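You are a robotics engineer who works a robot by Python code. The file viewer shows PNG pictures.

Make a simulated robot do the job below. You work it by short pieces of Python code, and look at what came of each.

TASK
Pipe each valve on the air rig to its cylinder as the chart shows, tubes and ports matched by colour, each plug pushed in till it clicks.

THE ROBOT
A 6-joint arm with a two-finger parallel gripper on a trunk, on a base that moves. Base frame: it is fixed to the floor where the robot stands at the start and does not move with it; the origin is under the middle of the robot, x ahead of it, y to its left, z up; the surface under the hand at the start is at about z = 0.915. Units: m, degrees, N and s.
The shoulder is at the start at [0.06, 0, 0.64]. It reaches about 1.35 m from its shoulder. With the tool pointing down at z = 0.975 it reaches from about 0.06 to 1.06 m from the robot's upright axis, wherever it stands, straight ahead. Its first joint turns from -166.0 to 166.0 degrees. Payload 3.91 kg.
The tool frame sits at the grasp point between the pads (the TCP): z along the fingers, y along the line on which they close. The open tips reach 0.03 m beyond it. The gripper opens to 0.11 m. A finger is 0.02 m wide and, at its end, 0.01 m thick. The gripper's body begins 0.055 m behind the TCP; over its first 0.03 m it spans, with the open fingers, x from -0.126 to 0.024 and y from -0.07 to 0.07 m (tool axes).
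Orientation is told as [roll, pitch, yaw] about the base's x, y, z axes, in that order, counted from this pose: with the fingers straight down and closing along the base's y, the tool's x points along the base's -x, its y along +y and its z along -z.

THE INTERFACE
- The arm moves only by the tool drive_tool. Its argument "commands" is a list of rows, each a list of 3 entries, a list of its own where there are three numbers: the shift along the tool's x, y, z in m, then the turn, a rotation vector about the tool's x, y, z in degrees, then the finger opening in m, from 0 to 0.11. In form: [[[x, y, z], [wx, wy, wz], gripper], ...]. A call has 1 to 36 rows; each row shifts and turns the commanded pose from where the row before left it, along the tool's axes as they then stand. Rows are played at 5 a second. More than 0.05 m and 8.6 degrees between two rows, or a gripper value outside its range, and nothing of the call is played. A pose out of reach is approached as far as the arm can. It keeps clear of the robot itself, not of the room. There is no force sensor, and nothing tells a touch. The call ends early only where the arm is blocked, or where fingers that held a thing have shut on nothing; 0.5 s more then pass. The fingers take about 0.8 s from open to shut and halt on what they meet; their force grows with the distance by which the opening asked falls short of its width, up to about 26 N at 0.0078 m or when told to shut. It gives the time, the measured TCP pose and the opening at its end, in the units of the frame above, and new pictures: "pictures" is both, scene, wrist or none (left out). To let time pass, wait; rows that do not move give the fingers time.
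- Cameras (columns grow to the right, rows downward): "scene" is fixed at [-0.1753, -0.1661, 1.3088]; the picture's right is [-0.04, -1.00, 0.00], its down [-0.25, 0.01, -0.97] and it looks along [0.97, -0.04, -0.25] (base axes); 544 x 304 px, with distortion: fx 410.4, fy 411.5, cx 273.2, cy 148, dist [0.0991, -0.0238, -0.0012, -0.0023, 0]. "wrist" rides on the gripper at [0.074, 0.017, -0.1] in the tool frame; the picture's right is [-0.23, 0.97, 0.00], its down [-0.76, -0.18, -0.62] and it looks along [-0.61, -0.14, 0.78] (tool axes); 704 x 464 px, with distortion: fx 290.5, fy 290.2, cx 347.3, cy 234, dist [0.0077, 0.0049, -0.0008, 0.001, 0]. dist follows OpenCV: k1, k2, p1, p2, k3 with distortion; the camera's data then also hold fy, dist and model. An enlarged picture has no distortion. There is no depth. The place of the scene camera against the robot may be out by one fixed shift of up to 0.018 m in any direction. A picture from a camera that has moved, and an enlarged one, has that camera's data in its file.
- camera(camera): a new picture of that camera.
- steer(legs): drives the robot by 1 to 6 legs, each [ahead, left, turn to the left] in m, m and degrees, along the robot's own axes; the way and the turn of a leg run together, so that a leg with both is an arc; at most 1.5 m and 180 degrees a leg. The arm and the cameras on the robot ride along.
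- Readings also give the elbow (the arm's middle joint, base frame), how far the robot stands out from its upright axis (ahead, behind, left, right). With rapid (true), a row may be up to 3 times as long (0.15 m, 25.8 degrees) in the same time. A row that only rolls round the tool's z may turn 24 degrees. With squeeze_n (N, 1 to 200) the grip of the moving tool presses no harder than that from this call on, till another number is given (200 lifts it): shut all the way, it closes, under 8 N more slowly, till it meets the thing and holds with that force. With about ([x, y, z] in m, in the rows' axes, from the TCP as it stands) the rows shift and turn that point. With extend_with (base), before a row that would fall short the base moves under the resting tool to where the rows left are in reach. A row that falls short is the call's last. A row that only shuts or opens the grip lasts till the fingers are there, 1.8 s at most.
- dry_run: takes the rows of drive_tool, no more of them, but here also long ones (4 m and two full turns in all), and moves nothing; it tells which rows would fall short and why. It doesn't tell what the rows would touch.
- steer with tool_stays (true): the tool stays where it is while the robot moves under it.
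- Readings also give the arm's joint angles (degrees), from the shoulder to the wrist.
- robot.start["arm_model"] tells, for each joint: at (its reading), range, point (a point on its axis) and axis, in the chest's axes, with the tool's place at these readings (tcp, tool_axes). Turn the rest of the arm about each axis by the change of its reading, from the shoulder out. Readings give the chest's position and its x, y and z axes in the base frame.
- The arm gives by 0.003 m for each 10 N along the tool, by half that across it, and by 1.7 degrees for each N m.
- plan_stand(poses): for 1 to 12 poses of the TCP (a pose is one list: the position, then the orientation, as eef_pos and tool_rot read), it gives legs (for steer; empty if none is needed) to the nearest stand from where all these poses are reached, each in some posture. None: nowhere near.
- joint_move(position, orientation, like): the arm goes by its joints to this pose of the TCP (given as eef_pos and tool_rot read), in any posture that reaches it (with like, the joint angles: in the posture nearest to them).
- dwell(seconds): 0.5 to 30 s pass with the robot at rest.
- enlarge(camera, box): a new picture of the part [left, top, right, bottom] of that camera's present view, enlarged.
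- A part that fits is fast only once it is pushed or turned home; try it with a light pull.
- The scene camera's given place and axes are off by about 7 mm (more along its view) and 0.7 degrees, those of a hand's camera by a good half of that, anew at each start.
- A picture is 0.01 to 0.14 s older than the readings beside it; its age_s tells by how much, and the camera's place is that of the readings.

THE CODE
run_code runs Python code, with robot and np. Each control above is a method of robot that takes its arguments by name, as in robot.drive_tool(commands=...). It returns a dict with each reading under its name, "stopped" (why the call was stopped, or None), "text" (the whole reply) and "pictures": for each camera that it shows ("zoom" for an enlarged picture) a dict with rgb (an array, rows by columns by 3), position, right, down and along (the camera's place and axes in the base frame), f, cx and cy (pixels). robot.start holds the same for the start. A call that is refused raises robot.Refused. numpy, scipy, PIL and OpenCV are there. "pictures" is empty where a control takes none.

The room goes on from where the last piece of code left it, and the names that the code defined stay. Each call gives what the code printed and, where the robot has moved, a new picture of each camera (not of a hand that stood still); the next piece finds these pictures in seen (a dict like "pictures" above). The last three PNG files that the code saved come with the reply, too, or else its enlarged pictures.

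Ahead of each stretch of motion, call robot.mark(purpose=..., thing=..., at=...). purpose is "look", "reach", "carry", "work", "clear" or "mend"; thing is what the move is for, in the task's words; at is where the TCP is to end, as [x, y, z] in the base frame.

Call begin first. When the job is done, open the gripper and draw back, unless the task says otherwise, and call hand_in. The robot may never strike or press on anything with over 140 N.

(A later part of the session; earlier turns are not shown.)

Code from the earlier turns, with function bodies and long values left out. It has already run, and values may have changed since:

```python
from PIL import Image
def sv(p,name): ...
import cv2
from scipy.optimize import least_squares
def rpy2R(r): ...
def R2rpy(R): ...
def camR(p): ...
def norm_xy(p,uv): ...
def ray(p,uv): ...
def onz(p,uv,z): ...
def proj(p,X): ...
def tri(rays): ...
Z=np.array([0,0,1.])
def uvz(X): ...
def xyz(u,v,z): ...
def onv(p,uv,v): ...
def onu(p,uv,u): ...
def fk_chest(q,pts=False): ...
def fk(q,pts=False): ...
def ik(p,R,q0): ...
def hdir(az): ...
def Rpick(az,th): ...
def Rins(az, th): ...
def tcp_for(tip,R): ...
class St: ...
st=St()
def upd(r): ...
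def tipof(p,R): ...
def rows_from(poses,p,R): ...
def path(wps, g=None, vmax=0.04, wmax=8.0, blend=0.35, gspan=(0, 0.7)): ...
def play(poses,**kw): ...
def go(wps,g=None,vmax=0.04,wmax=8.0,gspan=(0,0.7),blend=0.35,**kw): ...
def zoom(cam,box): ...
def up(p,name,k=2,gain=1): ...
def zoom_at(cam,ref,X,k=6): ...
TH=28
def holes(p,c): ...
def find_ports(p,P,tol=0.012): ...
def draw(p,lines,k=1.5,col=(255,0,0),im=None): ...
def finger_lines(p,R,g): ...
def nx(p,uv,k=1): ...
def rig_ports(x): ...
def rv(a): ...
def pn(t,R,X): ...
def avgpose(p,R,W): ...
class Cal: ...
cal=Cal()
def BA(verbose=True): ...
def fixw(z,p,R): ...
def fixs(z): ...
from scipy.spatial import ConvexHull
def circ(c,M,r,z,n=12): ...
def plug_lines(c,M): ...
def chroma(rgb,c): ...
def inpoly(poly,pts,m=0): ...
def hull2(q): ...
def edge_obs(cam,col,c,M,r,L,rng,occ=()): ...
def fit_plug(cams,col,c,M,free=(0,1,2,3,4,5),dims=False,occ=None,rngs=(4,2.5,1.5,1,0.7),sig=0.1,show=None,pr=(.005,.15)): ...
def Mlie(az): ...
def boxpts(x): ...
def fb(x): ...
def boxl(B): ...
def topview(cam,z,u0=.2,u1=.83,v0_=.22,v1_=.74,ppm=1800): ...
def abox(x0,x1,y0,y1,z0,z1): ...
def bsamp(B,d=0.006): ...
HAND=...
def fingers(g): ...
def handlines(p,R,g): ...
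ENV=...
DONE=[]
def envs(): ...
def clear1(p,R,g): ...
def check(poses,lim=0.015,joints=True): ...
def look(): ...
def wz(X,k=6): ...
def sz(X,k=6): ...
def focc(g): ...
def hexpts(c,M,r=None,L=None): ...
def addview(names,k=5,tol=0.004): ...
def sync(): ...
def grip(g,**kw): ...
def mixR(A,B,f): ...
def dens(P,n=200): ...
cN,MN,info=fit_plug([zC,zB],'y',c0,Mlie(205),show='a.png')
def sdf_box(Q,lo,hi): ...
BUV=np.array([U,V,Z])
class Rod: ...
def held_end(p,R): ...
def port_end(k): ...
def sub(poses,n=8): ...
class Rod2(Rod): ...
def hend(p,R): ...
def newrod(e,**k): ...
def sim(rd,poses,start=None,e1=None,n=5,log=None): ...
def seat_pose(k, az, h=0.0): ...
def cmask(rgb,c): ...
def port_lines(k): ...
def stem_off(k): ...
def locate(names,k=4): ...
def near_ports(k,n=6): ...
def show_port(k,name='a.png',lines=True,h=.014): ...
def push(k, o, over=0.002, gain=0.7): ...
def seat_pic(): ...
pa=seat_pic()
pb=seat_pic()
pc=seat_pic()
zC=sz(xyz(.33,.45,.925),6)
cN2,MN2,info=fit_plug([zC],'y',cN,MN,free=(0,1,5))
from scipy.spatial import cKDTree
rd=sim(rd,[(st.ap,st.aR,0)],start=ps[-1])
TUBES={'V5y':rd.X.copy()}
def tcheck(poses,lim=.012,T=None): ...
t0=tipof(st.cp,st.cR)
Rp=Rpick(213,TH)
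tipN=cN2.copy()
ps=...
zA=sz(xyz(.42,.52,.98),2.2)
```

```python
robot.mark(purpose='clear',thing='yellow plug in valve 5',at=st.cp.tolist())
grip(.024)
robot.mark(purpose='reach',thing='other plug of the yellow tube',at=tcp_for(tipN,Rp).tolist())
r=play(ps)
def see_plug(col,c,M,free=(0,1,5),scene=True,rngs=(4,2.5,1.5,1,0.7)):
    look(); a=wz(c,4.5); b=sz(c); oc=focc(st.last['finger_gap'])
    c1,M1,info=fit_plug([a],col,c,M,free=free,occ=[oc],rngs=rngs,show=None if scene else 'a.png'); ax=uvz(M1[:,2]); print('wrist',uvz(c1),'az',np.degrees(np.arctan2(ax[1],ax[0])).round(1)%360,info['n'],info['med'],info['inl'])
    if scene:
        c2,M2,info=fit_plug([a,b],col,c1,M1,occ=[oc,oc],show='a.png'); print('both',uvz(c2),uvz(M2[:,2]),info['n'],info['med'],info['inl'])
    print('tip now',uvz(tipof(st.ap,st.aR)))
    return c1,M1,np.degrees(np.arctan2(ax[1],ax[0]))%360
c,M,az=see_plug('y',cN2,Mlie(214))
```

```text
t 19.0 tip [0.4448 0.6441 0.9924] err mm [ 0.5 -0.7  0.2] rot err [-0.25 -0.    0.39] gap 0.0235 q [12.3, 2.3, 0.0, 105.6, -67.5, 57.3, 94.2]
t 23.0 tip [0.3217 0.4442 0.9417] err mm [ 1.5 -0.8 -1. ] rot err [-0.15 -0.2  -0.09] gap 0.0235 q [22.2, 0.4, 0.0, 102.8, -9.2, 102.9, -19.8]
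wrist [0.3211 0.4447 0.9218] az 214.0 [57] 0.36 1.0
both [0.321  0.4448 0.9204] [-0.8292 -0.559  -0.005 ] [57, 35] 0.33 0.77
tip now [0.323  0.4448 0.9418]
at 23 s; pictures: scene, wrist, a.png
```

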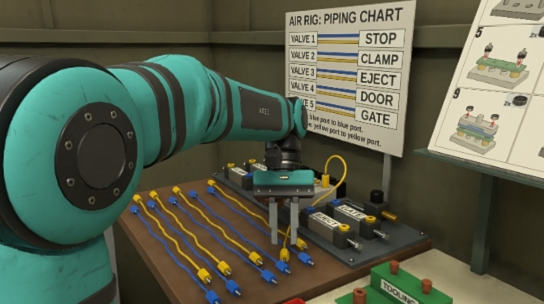

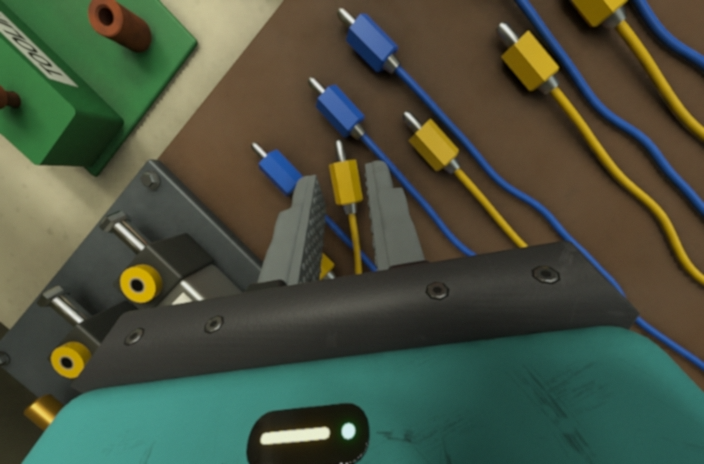

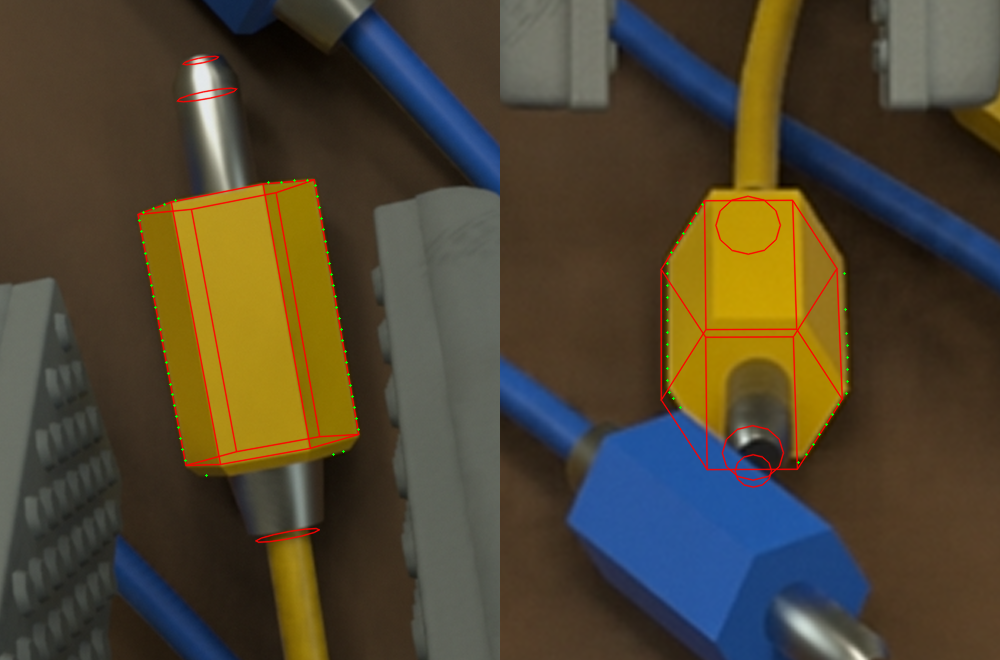

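```python
def descend(c,az,side=0.,th=None,dz=-.0013,fwd=-.0005):
    sync(); R=Rpick(az,th or TH); tip=c+Z*dz+R[:,1]*side+hdir(az)*fwd; h=tipof(st.cp,st.cR)[2]-tip[2]
    ps=[(tcp_for(tip+Z*h*f,R),R,st.g) for f in (.62,.2,0)]
    check(ps,.008,False); return play(ps)
def take(col,c,M):
    look(); a=wz(c,4.5)
    c1,M1,info=fit_plug([a],col,c,M,free=(0,1,5),occ=[focc(st.last['finger_gap'])],rngs=(2.5,1.5,1,.7))
    hc=st.aR.T@(c1-st.ap); ax=st.aR.T@M1[:,2]; print('plug in tool',hc*1000,'axis',ax,info['n'],info['inl'],'tip',uvz(tipof(st.ap,st.aR)))
    if hc[2]>.0318 or abs(hc[1])>.004 or abs(ax[1])>.15 or abs(hc[0])>.005: print('NOT gripping'); return False
    r=grip(0.); hc[1]=0; st.hc=hc; th=np.degrees(np.arctan2(ax[2],ax[0])); st.hM=Rpick(0,th).T@Mlie(0)
    look(); c2=st.ap+st.aR@st.hc; Image.fromarray(draw(wz(c2,4),plug_lines(c2,st.aR@st.hM),1.3)).save('a.png')
    return .012<r['finger_gap']<.017
r=descend(c,214,side=.0012); ok=take('y',c,M)
def plot_rods(Xs,name='c.png',hand=None,extra=None):
    ppm=1300; im=np.full((720,1400,3),245,np.uint8)
    def top(P): return np.c_[(.85-P[:,0])*ppm,(.78-P[:,1])*ppm]
    def side(P): return np.c_[850+(P[:,1]-.36)*ppm,(1.3-P[:,2])*ppm]
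    def pl(P,col,w=1):
        for f in (top,side): cv2.polylines(im,[f(np.array(P)).round().astype(np.int32)],False,col,w,cv2.LINE_AA)
    for k,b in ENV.items():
        if k not in('locker','bench','lectern','vports'):
            for L in boxl(abox(*b)): pl(L,(170,170,170))
    for k,q in cal.P.items(): pl(circ(q,np.eye(3),.009,0),(200,160,0) if k[-1]=='y' else (0,60,220))
    for k,X in TUBES.items(): pl(X,(200,160,0) if k[-1]=='y' else (0,60,220),2)
    cols=[(220,0,0),(0,150,0),(160,0,160),(0,160,160),(0,0,0),(255,120,0),(120,120,255),(120,70,0)]
    for i,X in enumerate(Xs): pl(X,cols[i%8],2)
    if hand is not None:
        for L in handlines(hand[0],hand[1],.016): pl(uvz(L),(60,60,60))
    Image.fromarray(im).save(name)
def flip(rd,k):
    r2=Rod2(rd.X[::-1].copy(),lam=rd.lam,mp=rd.mp,mu=rd.mu); r2.fn=rd.fn[::-1].copy(); e=hend(st.ap,st.aR); r2.X[:2]=e[0]; r2.m0=e[1]
    t=np.diff(r2.X,axis=0); t/=np.linalg.norm(t,axis=1)[:,None]; r2.th=rd.th; r2.t1=t[-1]; r2.m1=rv(t[-1]*rd.th)@r2.transport(t)
    m=r2.m1*[1,1,0]; e1=(port_end(k),m/np.linalg.norm(m))
    for i in range(3): r2.step2(e,e1)
    return r2,e1
if ok:
    sync(); r2,e1=flip(rd,'V5y'); res=[]
    for azi in (50,70,90,110):
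        Ri=seat_pose('GAy',azi)[1]; t0=tipof(st.cp,st.cR)
        ps=path([(t0+Z*.07,mixR(st.cR,Ri,.15)),(xyz(.285,.52,1.05),mixR(st.cR,Ri,.75)),seat_pose('GAy',azi,.05),seat_pose('GAy',azi,.018)])
        r3=sim(r2,ps+[(tcp_for(*seat_pose('GAy',azi)),Ri,0)]*3,e1=e1); res.append(r3.X); print(azi,r3.plug()); check(ps)
    plot_rods(res)
```

```text
rows 3 near: {'fing/table': (0.8, 2)}
t 23.9 tip [0.3219 0.4436 0.9223] err mm [-0.3 -0.4  1.8] rot err [ 0.35 -0.2   0.09] gap 0.0235 q [22.2, 0.5, 0.0, 104.8, -9.1, 100.8, -18.4]
plug in tool [-0.2197 -1.1773 29.6619] axis [0.8844 0.0017 0.4667] [58] 1.0 tip [0.3214 0.444  0.9216]
t 24.6 tip [0.3223 0.4435 0.922 ] err mm [ 0.1 -0.5  1.5] rot err [ 0.25 -0.1   0.09] gap 0.0145 q [22.2, 0.6, 0.0, 104.8, -9.1, 100.9, -18.3]
50 (array([0.444, 0.644, 0.99 ]), 0, -90, 40)
rows 14 near: {'fing/table': (11.2, 0), 'body/lectern': (-22.6, 13), 'wrist/lectern': (-41.8, 13), 'neck/lectern': (-23.8, 13), 'cam/lectern': (11.1, 13), 'cam/bench': (10.1, 13)}
 q min [ 22. -18. 102.  -9.  27. -74.] max [ 47.   1. 121.  63. 101. -18.] step [ 3.  3.  2. 16.  8. 15.]
70 (array([0.444, 0.644, 0.99 ]), 0, -90, 20)
rows 14 near: {'fing/table': (11.3, 0), 'body/lectern': (7.1, 12), 'wrist/lectern': (-3.1, 13)}
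 q min [ 22. -19. 102. -10.  10. -18.] max [ 37.   1. 122.  -4. 101.  11.] step [ 2.  3.  2.  3. 10.  5.]
90 (array([0.444, 0.644, 0.99 ]), 0, -90, 1)
rows 15 near: {'fing/table': (10.5, 0)}
 q min [ 22. -18. 102. -65.  30. -18.] max [ 28.   1. 121.  -9. 101.  78.] step [ 1.  3.  2. 13.  7. 15.]
110 (array([0.444, 0.644, 0.99 ]), 0, -90, -18)
rows 16 near: {'fing/table': (9.8, 0)}
 q min [ 20. -15. 102. -69.  53. -18.] max [ 22.   1. 116.  -9. 101.  93.] step [ 1.  2.  2.  8.  4. 12.]
at 25 s; pictures: scene, wrist, a.png, c.png
```

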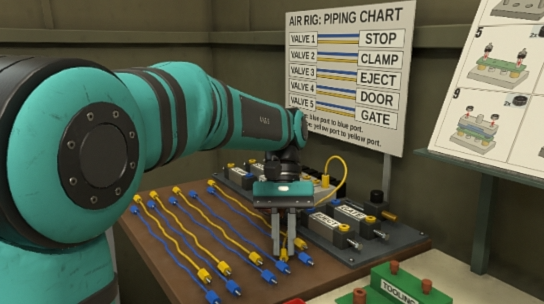

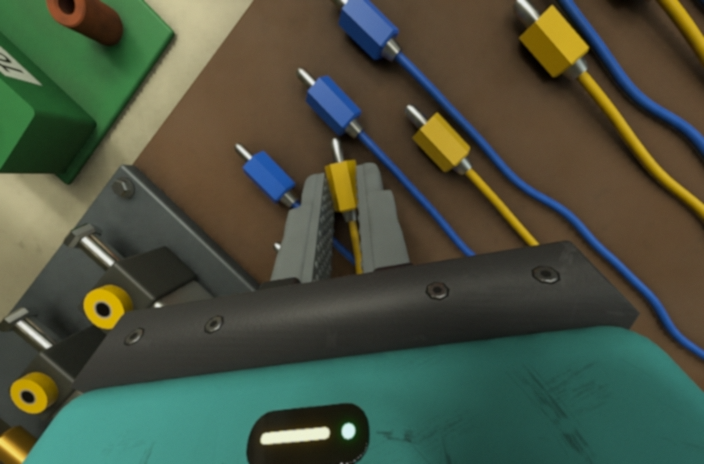

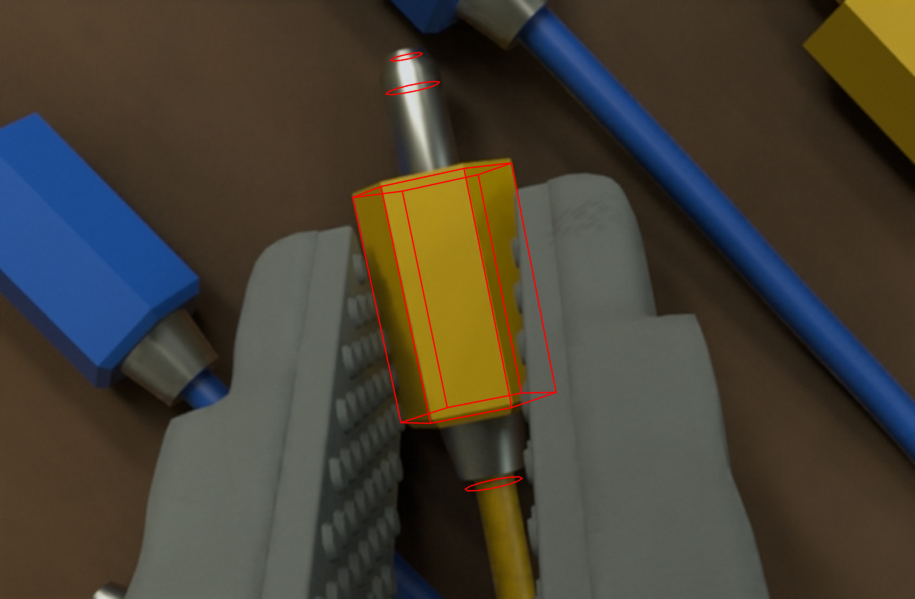

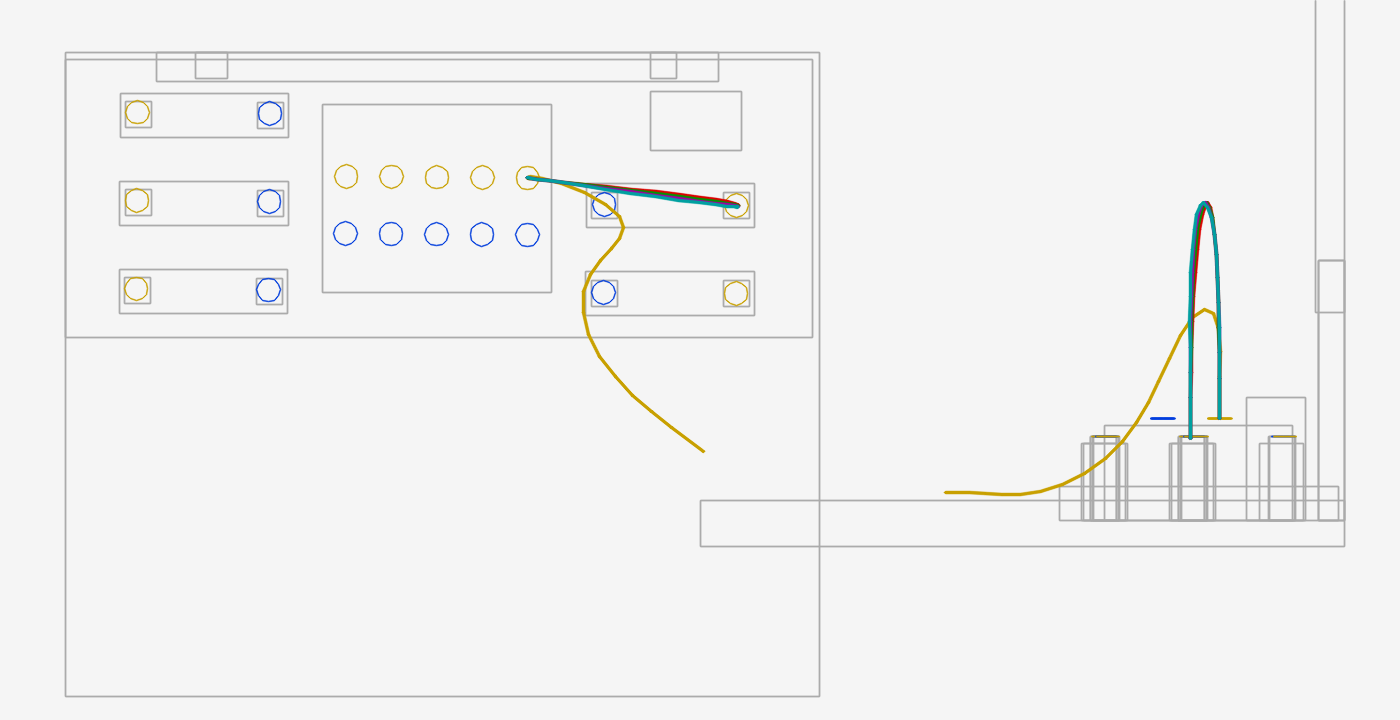

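```python
def occluded(o,P,hulls):
    out=np.zeros(len(P),bool); D=P-o; Ln=np.linalg.norm(D,axis=1)
    for eq,m in hulls:
        a=eq[:,:3]@o+eq[:,3]-m; b=D@eq[:,:3].T
        with np.errstate(divide='ignore',invalid='ignore'): t=-a/b
        t0_=np.where(b<0,t,-np.inf).max(1); t1=np.where(b>0,t,np.inf).min(1)
        out|=(t0_<t1)&(t0_<1-0.0002/Ln)&(t1>0)
    return out
def model_edges(cam,c,M,occ):
    o=M.T@(cam['position']-c); H=hexpts(np.zeros(3),np.eye(3)); E=[]
    for i in range(6):
        j=(i+1)%6; E+=[(H[i],H[i+6]),(H[6+i],H[6+j]),(H[12+i],H[12+j])]
    sd=np.array([-o[1],o[0],0]); sd/=np.linalg.norm(sd); ez=np.array([0,0,1.])
    for sg in(-1,1): E+=[(sg*sd*.003+ez*.012,sg*sd*.003+ez*.021),(sg*sd*.003+ez*.0213,sg*sd*.0017+ez*.024),(sg*sd*.0045-ez*.012,sg*sd*.0033-ez*.018)]
    P=[];T=[]
    for a,b in E:
        n=max(2,int(np.linalg.norm(b-a)/.0009)); P+=list(a+np.outer((np.arange(n)+.5)/n,b-a)); T+=[(b-a)/np.linalg.norm(b-a)]*n
    P=np.array(P);T=np.array(T); I3=np.eye(3);z3=np.zeros(3)
    hl=[(ConvexHull(H).equations,-.0001),(ConvexHull(np.r_[circ(z3,I3,.0028,.012),circ(z3,I3,.0028,.021)]).equations,0),(ConvexHull(np.r_[circ(z3,I3,.0043,-.012),circ(z3,I3,.003,-.018)]).equations,0)]+[(ConvexHull((B-c)@M).equations,.0003) for B in occ]
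    v=~occluded(o,P,hl); return P[v],T[v]
def track(cams,c,M,occ,axes,sig,rngs=(1.6,1.0,.7,.5),show=None):
    # axes: frame of the prior; sig: 3 shifts, 3 turns
    x=np.zeros(6); c0,M0=np.array(c),M.copy(); sig=np.array(sig)
    G=[cv2.GaussianBlur(np.sqrt(cm['rgb'].astype(np.float32)+3),(0,0),.9) for cm in cams]
    ap=lambda x:(c0+axes@x[:3],rv(axes@x[3:])@M0)
    for rng in rngs:
        c,M=ap(x); OB=[]
        for cm,g in zip(cams,G):
            P,T=model_edges(cm,c,M,occ); ppm=cm['f']/((c-cm['position'])@cm['along'])/1000
            if not len(P): OB.append(None); continue
            q=proj(cm,c+P@M.T); t=proj(cm,c+(P+T*.001)@M.T)-q; tl=np.linalg.norm(t,axis=1); t/=tl[:,None]; n=np.c_[t[:,1],-t[:,0]]
            R_=max(rng*ppm,2); ts=np.arange(-R_-1,R_+1.01,.25); S=0
            for w in (-1.5,0,1.5):
                pts=(q+t*w)[:,None,:]+ts[None,:,None]*n[:,None,:]; S=S+cv2.remap(g,pts[...,0].astype(np.float32),pts[...,1].astype(np.float32),cv2.INTER_CUBIC,borderMode=cv2.BORDER_REPLICATE)/3
            d=np.linalg.norm(S[:,8:]-S[:,:-8],axis=2); tm=ts[4:-4]; k=(d*np.exp(-.3*(tm/R_)**2)).argmax(1); dm=d[np.arange(len(k)),k]
            ok=(dm>.3)&(k>0)&(k<len(tm)-1)&(tl>.3*ppm)&(q>3).all(1)&(q[:,0]<g.shape[1]-4)&(q[:,1]<g.shape[0]-4)
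            OB.append((P[ok],(q+n*tm[k][:,None])[ok],n[ok],max(.15*ppm,.55)) if ok.any() else None)
        def f(x):
            c,M=ap(x); r_=[((proj(cm,c+o[0]@M.T)-o[1])*o[2]).sum(1)/o[3] for cm,o in zip(cams,OB) if o is not None]
            r_=np.concatenate(r_); k=max(1.5,rng*3); return np.r_[x/sig,np.sign(r_)*k*np.sqrt(np.log1p((r_/k)**2))*.6]
        s_=least_squares(f,x,x_scale=sig); x=s_.x
    c,M=ap(x)
    if show:
        ims=[]
        for cm,o in zip(cams,OB):
            ppm=cm['f']/((c-cm['position'])@cm['along'])/1000; k=10/ppm; c2=dict(cm); c2['rgb']=(255*(cm['rgb']/255.)**.7).astype(np.uint8)
            im=draw(c2,[circ(c,M,.0017,.024)]+show[1],k)
            if o is not None:
                for q in proj(cm,c+o[0]@M.T): cv2.circle(im,tuple(int(round(a)) for a in (q+.5)*k-.5),1,(255,0,0),-1)
            x_,y_=((proj(cm,c+M[:,2]*show[2])[0]+.5)*k).astype(int); im=np.array(Image.fromarray(im).crop((x_-270,y_-350,x_+270,y_+350)))
            ims.append(im[::-1,::-1] if cm['down'][2]>.5 else im)
        Image.fromarray(np.hstack(ims)).save(show[0])
    return c,M,x,[0 if o is None else len(o[0]) for o in OB],round(float(np.mean(np.abs(s_.fun[6:])<1)),2)
def at_port(k,rngs=(1.6,1.0,.7,.5),scene=True,loc=True):
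    if loc: look(); locate(near_ports(k))
    c=st.ap+st.aR@st.hc; M=st.aR@st.hM; X=c+M[:,2]*.012
    cams=[wz(X,3.4),sz(X)][:2 if scene else 1]; y=st.aR[:,1]; axes=np.array([y,np.cross(M[:,2],y),M[:,2]]).T
    c,M,x,n,inl=track(cams,c,M,focc(st.last['finger_gap']+.0008),axes,[.0003,.001,.001,.06,.015,.25],rngs,show=('a.png',port_lines(k),.012))
    print('in-hand change mm',(x[:3]*1000).round(2),'deg',np.degrees(x[3:]).round(1),n,inl)
    st.hc=st.aR.T@(c-st.ap); st.hM=st.aR.T@M; return stem_off(k)
azi=85; Ri=seat_pose('GAy',azi)[1]
ps=path([(t0+Z*.07,mixR(st.cR,Ri,.15)),(xyz(.285,.52,1.05),mixR(st.cR,Ri,.75)),seat_pose('GAy',azi,.05),seat_pose('GAy',azi,.018)])
if check(ps):
    robot.mark(purpose='carry',thing='yellow tube plug to GATE yellow port',at=tcp_for(*seat_pose('GAy',azi)).tolist())
    r=play(ps); o=at_port('GAy')
```

```text
rows 15 near: {'fing/table': (10.6, 0)}
 q min [ 22. -18. 102. -61.  24. -18.] max [ 30.   1. 121.  -9. 101.  71.] step [ 1.  3.  2. 14.  8. 17.]
t 28.1 tip [0.2818 0.623  0.9931] err mm [-2.   0.4 -0.9] rot err [0.04 0.08 0.23] gap 0.0145 q [30.7, -14.0, 0.0, 121.7, -61.1, 24.0, 70.6]
located by ['GAy', 'GAb'] shift [-0.42 -0.21 -0.15] [ 0.02 -0.02 -0.  ] max res 0.3
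in-hand change mm [ 0.2  -0.41  0.26] deg [ 0.4 -0.3 -0.5] [129, 66] 0.98
stem tip off [-2.07 -1.15  4.89] axis [-0.003 -0.008 -1.   ]
at 28 s; pictures: scene, wrist, a.png
```

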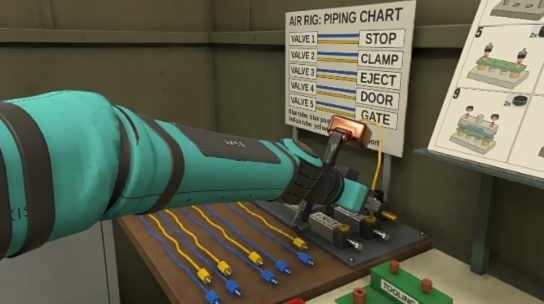

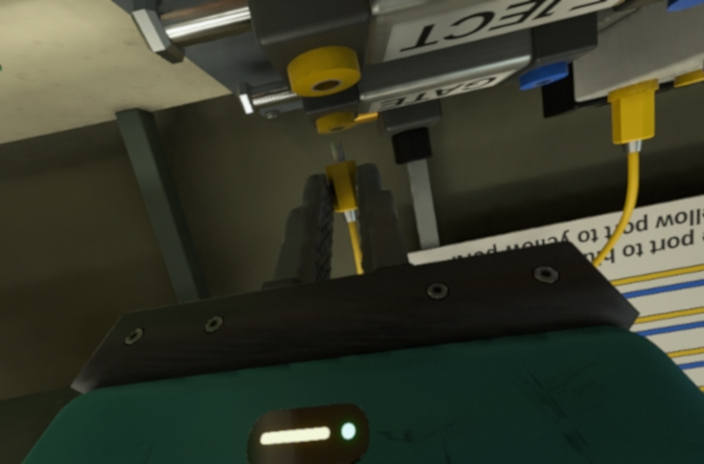

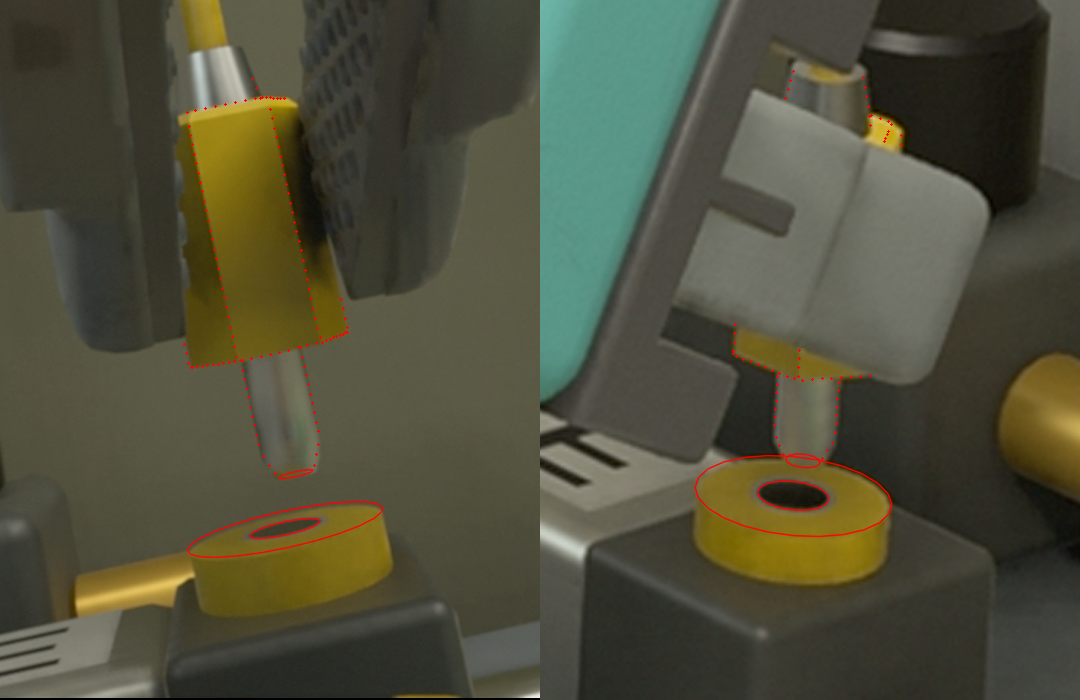

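```python
NAMES={'EJ':'EJECT','GA':'GATE','CL':'CLAMP','ST':'STOP','DO':'DOOR'}
def pname(k): return (NAMES.get(k[:2]) or 'valve '+k[1])+(' yellow' if k[2]=='y' else ' blue')+' port'
def cname(k): return 'yellow' if k[-1]=='y' else 'blue'
def insert(k,o,gain=.8,over=.0026,pull=.002):
    sync(); d=-xyz(o[0],o[1],0)/1000*gain; z0=o[2]/1000; base=st.cp+d-Z*z0; R=st.cR
    robot.mark(purpose='work',thing='push the %s plug into %s till it clicks'%(cname(k),pname(k)),at=(base-Z*.012).tolist())
    play([(base+Z*z,R,0.) for z in (.0025,0,-.004) if z<z0-.0005]); look(); o=stem_off(k)
    if o[2]>-2.2 or st.last['stopped']: print('DID NOT ENTER'); show_port(k); return False
    play([(base+Z*z,R,0.) for z in (-.009,-.013,-.012-over)]); look(); o1=stem_off(k); pa=seat_pic(); z1=st.p[2]
    if o1[2]>-11.2 or st.last['stopped']: print('NOT HOME'); show_port(k); return False
    robot.mark(purpose='work',thing='light pull on the plug in '+pname(k),at=(base+Z*(-.012+pull)).tolist())
    play([(base+Z*(-.012+pull),R,0.)]); look(); o2=stem_off(k); pb=seat_pic()
    Image.fromarray(np.hstack([pa,pb])).save('a.png'); up(sz(xyz(.5,.55,1.02),1.7),'b.png')
    return True
ok=insert('GAy',o)
```

```text
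t 29.2 tip [0.284  0.6231 0.9846] err mm [0.8 0.1 0.4] rot err [ 0.12 -0.05 -0.07] gap 0.0145 q [30.6, -13.6, 0.0, 122.2, -63.1, 23.6, 72.9]
stem tip off [ 0.33  0.37 -3.45] axis [-0.004 -0.006 -1.   ]
t 30.3 tip [0.2828 0.6235 0.9776] err mm [-0.4  0.5  4. ] rot err [ 0.   -0.55 -0.03] gap 0.0145 q [30.5, -13.4, 0.0, 123.1, -66.3, 23.1, 76.2]
stem tip off [ -0.3   -0.18 -10.28] axis [-0.002  0.001 -1.   ]
NOT HOME
at 30 s; pictures: scene, wrist, a.png
```

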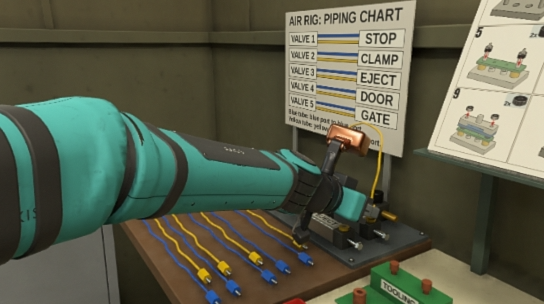

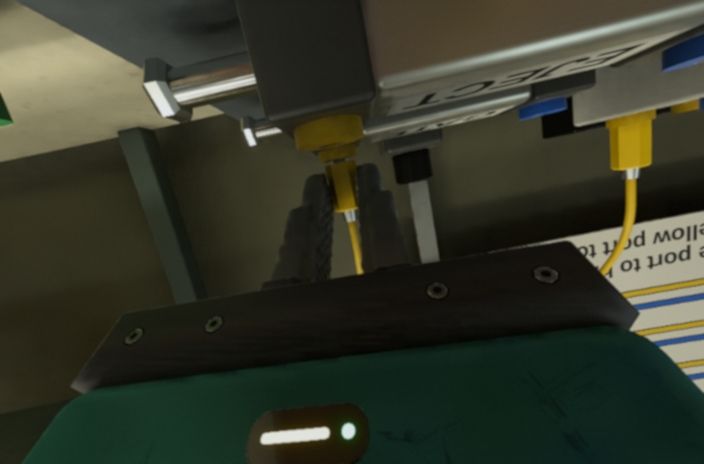

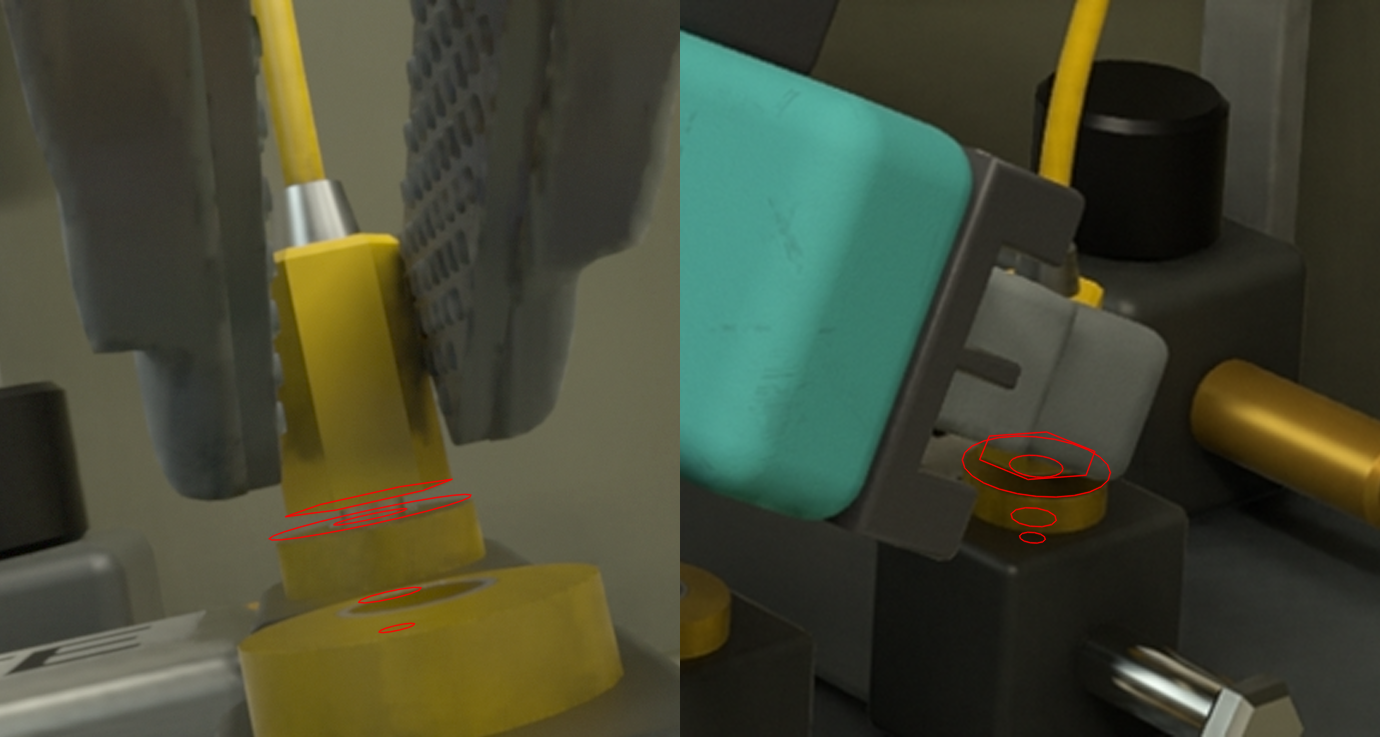

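```python
r=play([(st.cp-Z*.002,st.cR,0.)]); look(); o1=stem_off('GAy'); pa=seat_pic(); show_port('GAy',lines=False)
```

```text
t 30.8 tip [0.2831 0.6224 0.9744] err mm [-0.1 -0.6  2.8] rot err [-0.08 -0.45 -0.07] gap 0.0145 q [30.5, -13.3, 0.0, 123.2, -66.8, 23.0, 76.7]
stem tip off [  0.1   -0.15 -13.01] axis [-0.003  0.001 -1.   ]
at 31 s; pictures: scene, wrist, a.png
```

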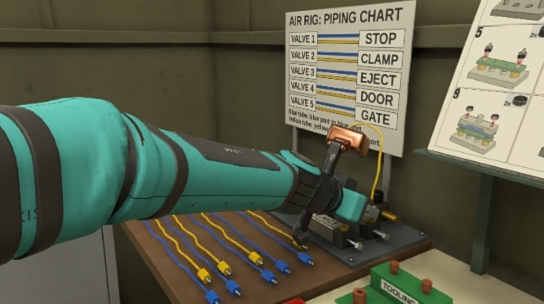

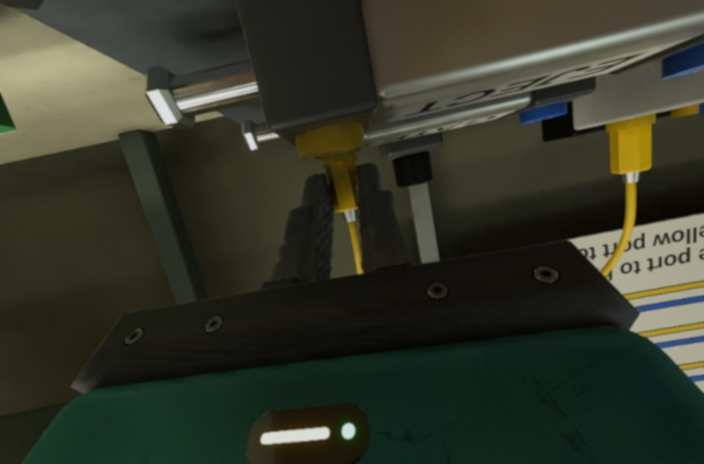

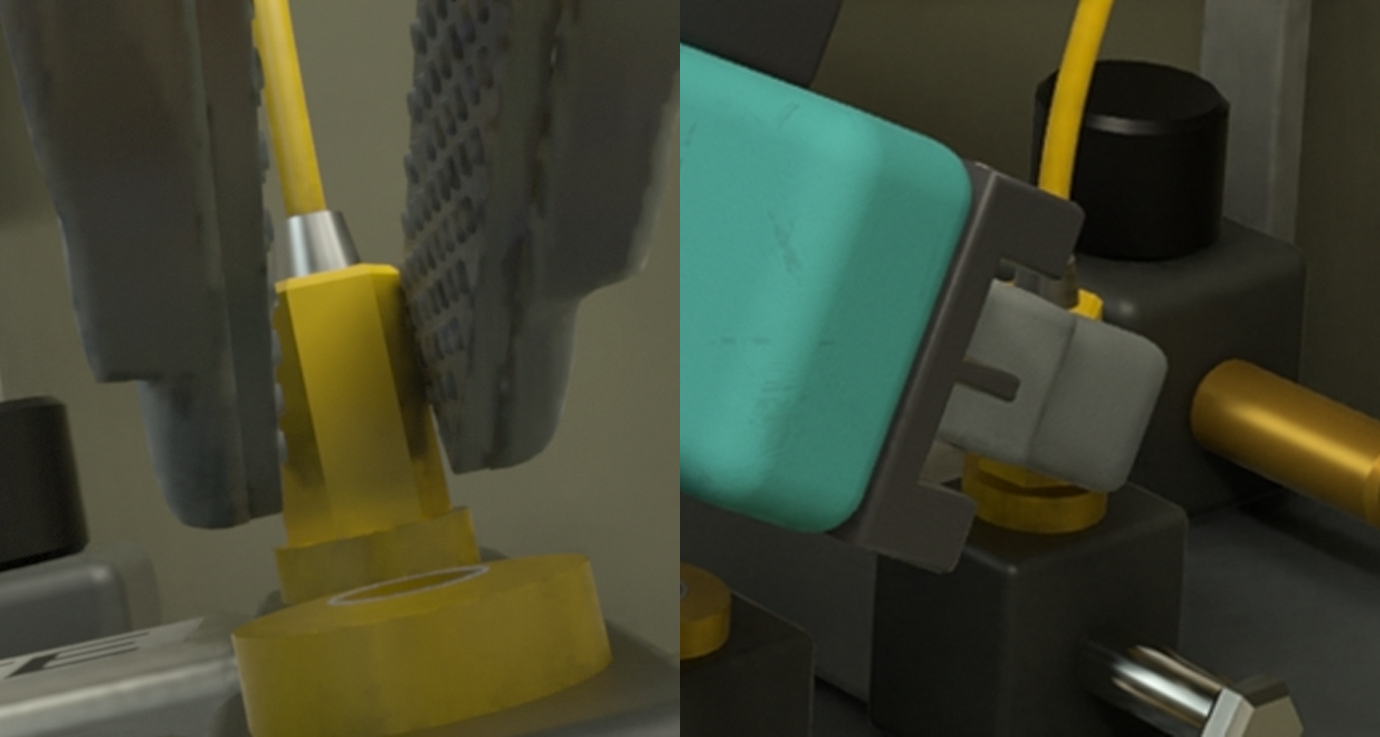

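```python
robot.mark(purpose='work',thing='light pull on the plug in GATE yellow port',at=(st.cp+Z*.006).tolist())
r=play([(st.cp+Z*.006,st.cR,0.)]); look(); stem_off('GAy'); pb=seat_pic(); Image.fromarray(np.hstack([pa,pb])).save('a.png')
r3=sim(r2,ps+[(st.ap,st.aR,0)]*2,start=(tcp_for(t0,Rpick(214,TH)),Rpick(214,TH),0),e1=e1); TUBES.pop('V5y'); TUBES['GAy']=r3.X.copy(); DONE.append('GAy')
zA=sz(xyz(.4,.58,1.04),2); Image.fromarray(draw(zA,[r3.X@BUV],2)).save('b.png')
PAR=dict(lam=.1,mp=1.,mu=.25)
HM0=Rpick(0,TH).T@Mlie(0); HC0=np.array([.001,0,.0292])
def trial(cplug,az,wpf,k,azi):
    # simulate a first carry, without moving
    sv_=(st.cp,st.cR,st.g,st.hc,st.hM); R=Rpick(az,TH); t0=cplug-Z*.0013
    st.cp,st.cR,st.g,st.hc,st.hM=tcp_for(t0,R),R,.0145,HC0,HM0
    try:
        Ri=seat_pose(k,azi)[1]; ps=path(wpf(t0,R,Ri)+[seat_pose(k,azi,.045),seat_pose(k,azi,.018)]); log=[]
        rd=sim(newrod(hend(st.cp,R),**PAR),ps+[(tcp_for(*seat_pose(k,azi)),Ri,0)]*2,log=log); check(ps,.01,False); tcheck(ps)
        print([ (tuple(l[2][0].tolist()),)+l[2][1:] for l in log[::3]]); c,a,_,_=rd.plug(); print('END',rd.plug())
        Rn=Rpick(a,TH); print({k_:round(float(v)*1000,1) for k_,v in clear1(tcp_for(xyz(*c)-Z*.0013,Rn),Rn,.024).items() if v<.02 and k_[1]!='table'})
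        tcheck([(tcp_for(xyz(*c)-Z*.0013,Rn),Rn,.024),ps[-1]],T={'own':rd.X[:-3]})
    finally: st.cp,st.cR,st.g,st.hc,st.hM=sv_
    return rd
res=[]
for cF in (xyz(.694,.424,.922),xyz(.694,.472,.922)):
    res.append(trial(cF,0,lambda t0,R,Ri:[(t0+xyz(-.008,0,.05),mixR(R,Ri,.08)),(xyz(.58,.49,1.05),mixR(R,Ri,.65))],'V5b',100).X)
plot_rods(res)
```

```text
t 31.2 tip [0.2831 0.6227 0.9744] err mm [-0.1 -0.3 -3.2] rot err [ 0.11  0.35 -0.02] gap 0.0145 q [30.6, -13.3, 0.0, 122.9, -64.0, 23.4, 74.0]
stem tip off [ -0.24  -0.68 -13.07] axis [-0.005 -0.013 -1.   ]
rows 17 near: {}
tubes: {}
[((0.284, 0.424, 0.922), 180, 0, 1), ((0.281, 0.424, 0.922), 176, 0, -4), ((0.279, 0.423, 0.922), 178, 0, -8), ((0.277, 0.419, 0.922), 204, 0, -4), ((0.274, 0.423, 0.922), 232, 0, -7), ((0.272, 0.423, 0.922), 245, -1, 17), ((0.267, 0.424, 0.922), 267, -1, 19)]
END (array([0.267, 0.424, 0.922]), 268, -1, 19)
{('copper', 'plate'): 7.6, ('copper', 'EJ'): -15.3, ('copper', 'portEJy'): -8.0}
tubes: {'copper/own': [(0, 1)], 'fing/own': [(1, 4)]}
rows 17 near: {}
tubes: {}
[((0.284, 0.472, 0.922), 180, 0, 1), ((0.28, 0.472, 0.922), 176, 0, -5), ((0.278, 0.471, 0.922), 176, 0, -12), ((0.276, 0.468, 0.922), 197, 0, -12), ((0.275, 0.468, 0.922), 206, 0, -32), ((0.276, 0.468, 0.922), 202, 0, -21), ((0.277, 0.468, 0.922), 198, 0, -52)]
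END (array([0.278, 0.468, 0.922]), 198, 0, -52)
{('copper', 'plate'): 12.8}
tubes: {'fing/own': [(1, 5)]}
at 31 s; pictures: scene, wrist, a.png, b.png, c.png
```

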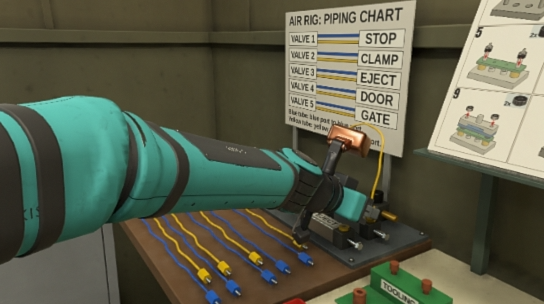

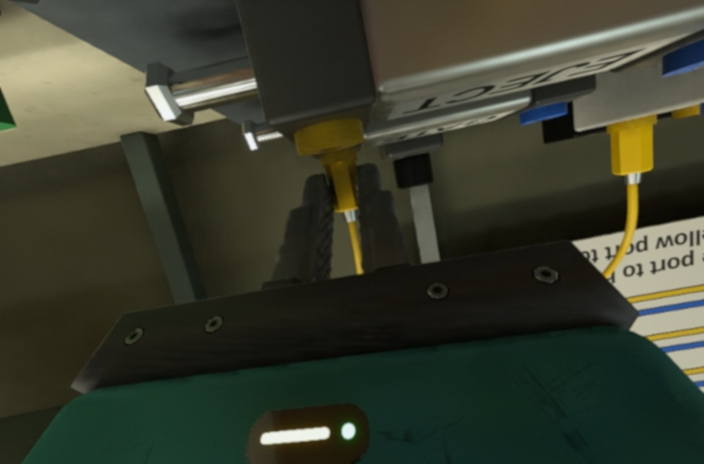

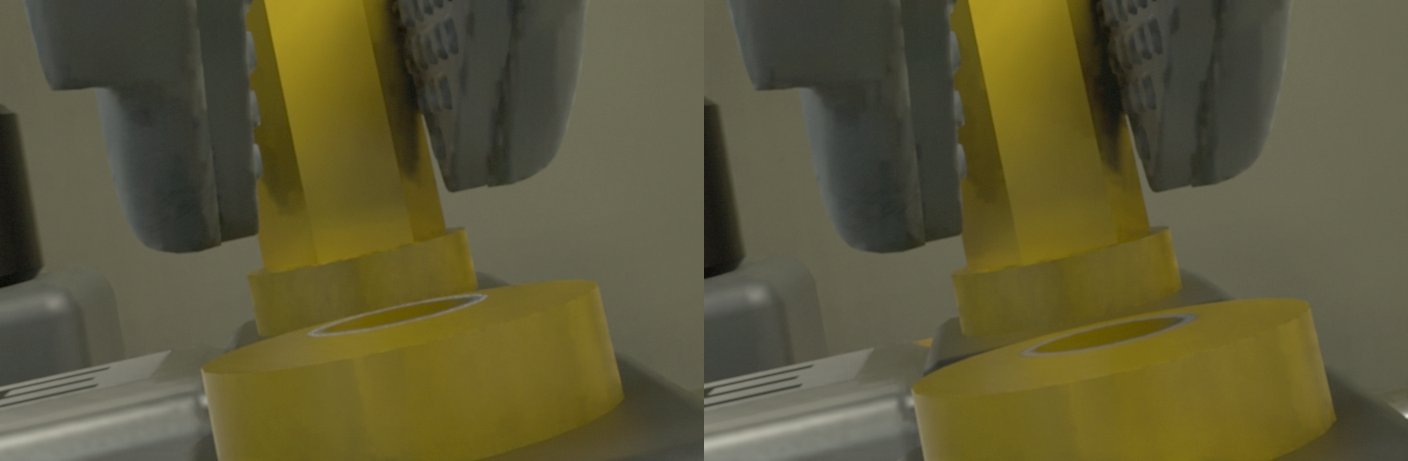

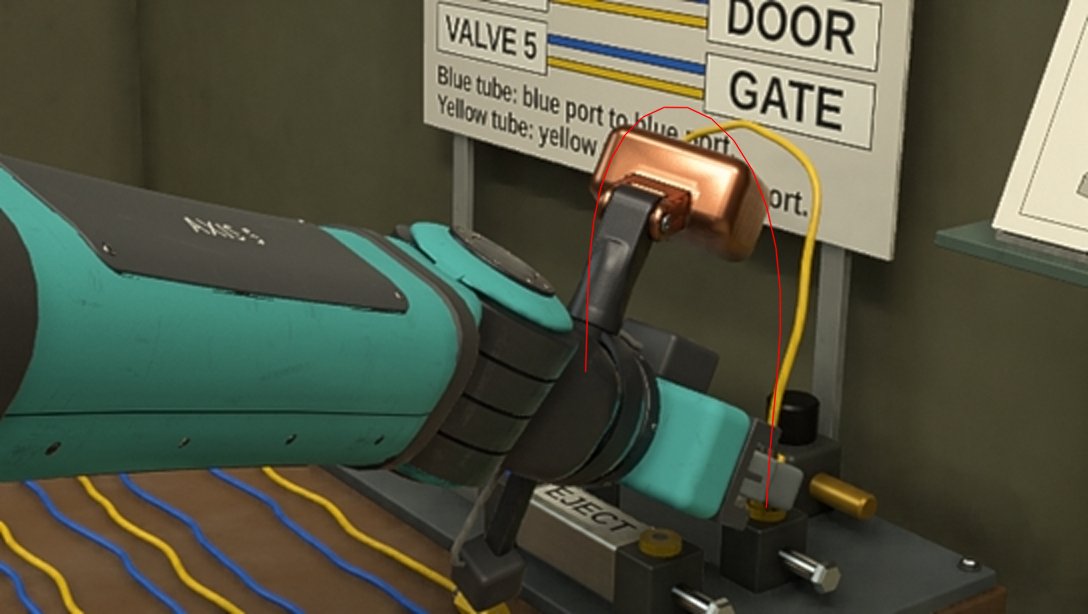

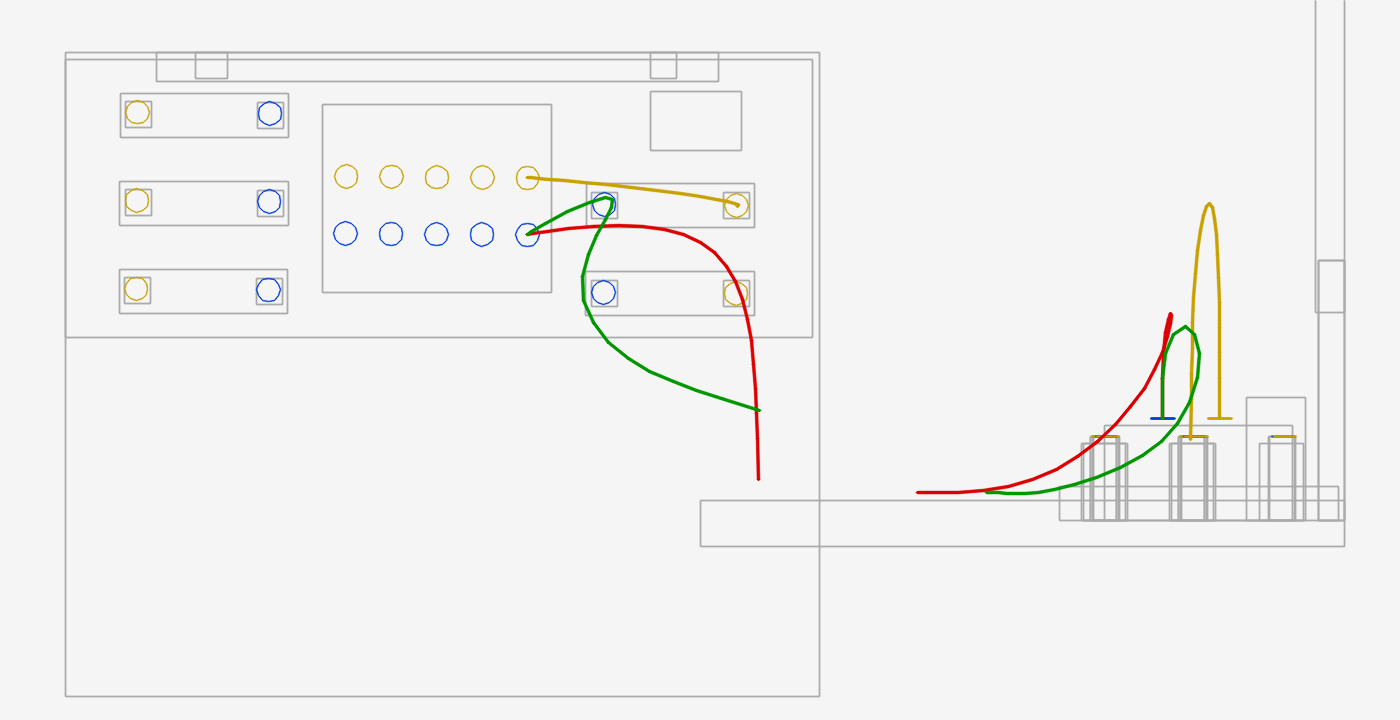

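```python
def scene_plug(col,u,v,az,rngs=(5,3,2,1,.7),show='a.png'):
    c=xyz(u,v,.922); b=sz(c); c,M,info=fit_plug([b],col,c,Mlie(az),free=(0,1,5),rngs=rngs,show=show,pr=(.01,.3)); ax=uvz(M[:,2]); az=np.degrees(np.arctan2(ax[1],ax[0]))%360
    print('scene plug',uvz(c),'az',az.round(1),info['n'],info['med'],info['inl']); return c,M,az
cP,MP,azP=scene_plug('b',.278,.385,178)
res=[]
for w1,f1 in (((.28,.43,1.08),.75),((.29,.48,1.07),.7),((.27,.41,1.10),.75)):
    res.append(trial(cP,azP,lambda t0,R,Ri:[(t0+xyz(0,0,.05),mixR(R,Ri,.12)),(xyz(*w1),mixR(R,Ri,f1))],'GAb',82).X)
plot_rods(res)
```

```text
scene plug [0.2782 0.3839 0.922 ] az 178.8 [57] 1.5 0.77
rows 19 near: {'fing/table': (7.8, 0)}
tubes: {}
[((0.686, 0.375, 0.922), 359, 0, -2), ((0.672, 0.376, 0.922), 355, 0, -10), ((0.65, 0.379, 0.922), 350, -1, -18), ((0.618, 0.386, 0.922), 347, -1, -27), ((0.604, 0.392, 0.922), 336, -1, -39), ((0.606, 0.396, 0.922), 314, -1, -56), ((0.607, 0.397, 0.922), 304, 0, -80), ((0.607, 0.397, 0.922), 299, 0, -74)]
END (array([0.607, 0.397, 0.922]), 299, 0, -74)
{('copper', 'plate'): 10.1, ('copper', 'valves'): -10.6}
tubes: {'copper/own': [(0, 0)], 'fing/own': [(1, 4)]}
rows 17 near: {'fing/table': (7.7, 0)}
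tubes: {}
[((0.686, 0.375, 0.922), 359, 0, -2), ((0.673, 0.376, 0.922), 354, 0, -10), ((0.652, 0.381, 0.922), 345, -1, -18), ((0.618, 0.393, 0.922), 338, -1, -27), ((0.612, 0.399, 0.922), 323, -1, -45), ((0.613, 0.401, 0.922), 309, -1, -86), ((0.614, 0.401, 0.922), 303, 0, -74)]
END (array([0.614, 0.401, 0.922]), 301, 0, -74)
{('copper', 'plate'): 10.1, ('copper', 'valves'): -13.7, ('copper', 'vports'): 19.3}
tubes: {'copper/own': [(0, 0)], 'fing/own': [(1, 4)]}
rows 19 near: {'fing/table': (8.0, 0)}
tubes: {}
[((0.686, 0.375, 0.922), 359, 0, -2), ((0.668, 0.376, 0.922), 355, 0, -11), ((0.639, 0.38, 0.922), 352, -1, -18), ((0.598, 0.387, 0.922), 349, -4, -27), ((0.587, 0.392, 0.922), 333, -1, -33), ((0.59, 0.396, 0.922), 309, -1, -45), ((0.592, 0.397, 0.922), 298, 0, -69), ((0.592, 0.397, 0.922), 292, 0, -65)]
END (array([0.592, 0.397, 0.922]), 292, 0, -65)
{('copper', 'plate'): 9.3, ('copper', 'valves'): -12.4}
tubes: {'copper/own': [(0, 0)], 'fing/own': [(1, 4)]}
at 31 s; pictures: a.png, c.png
```

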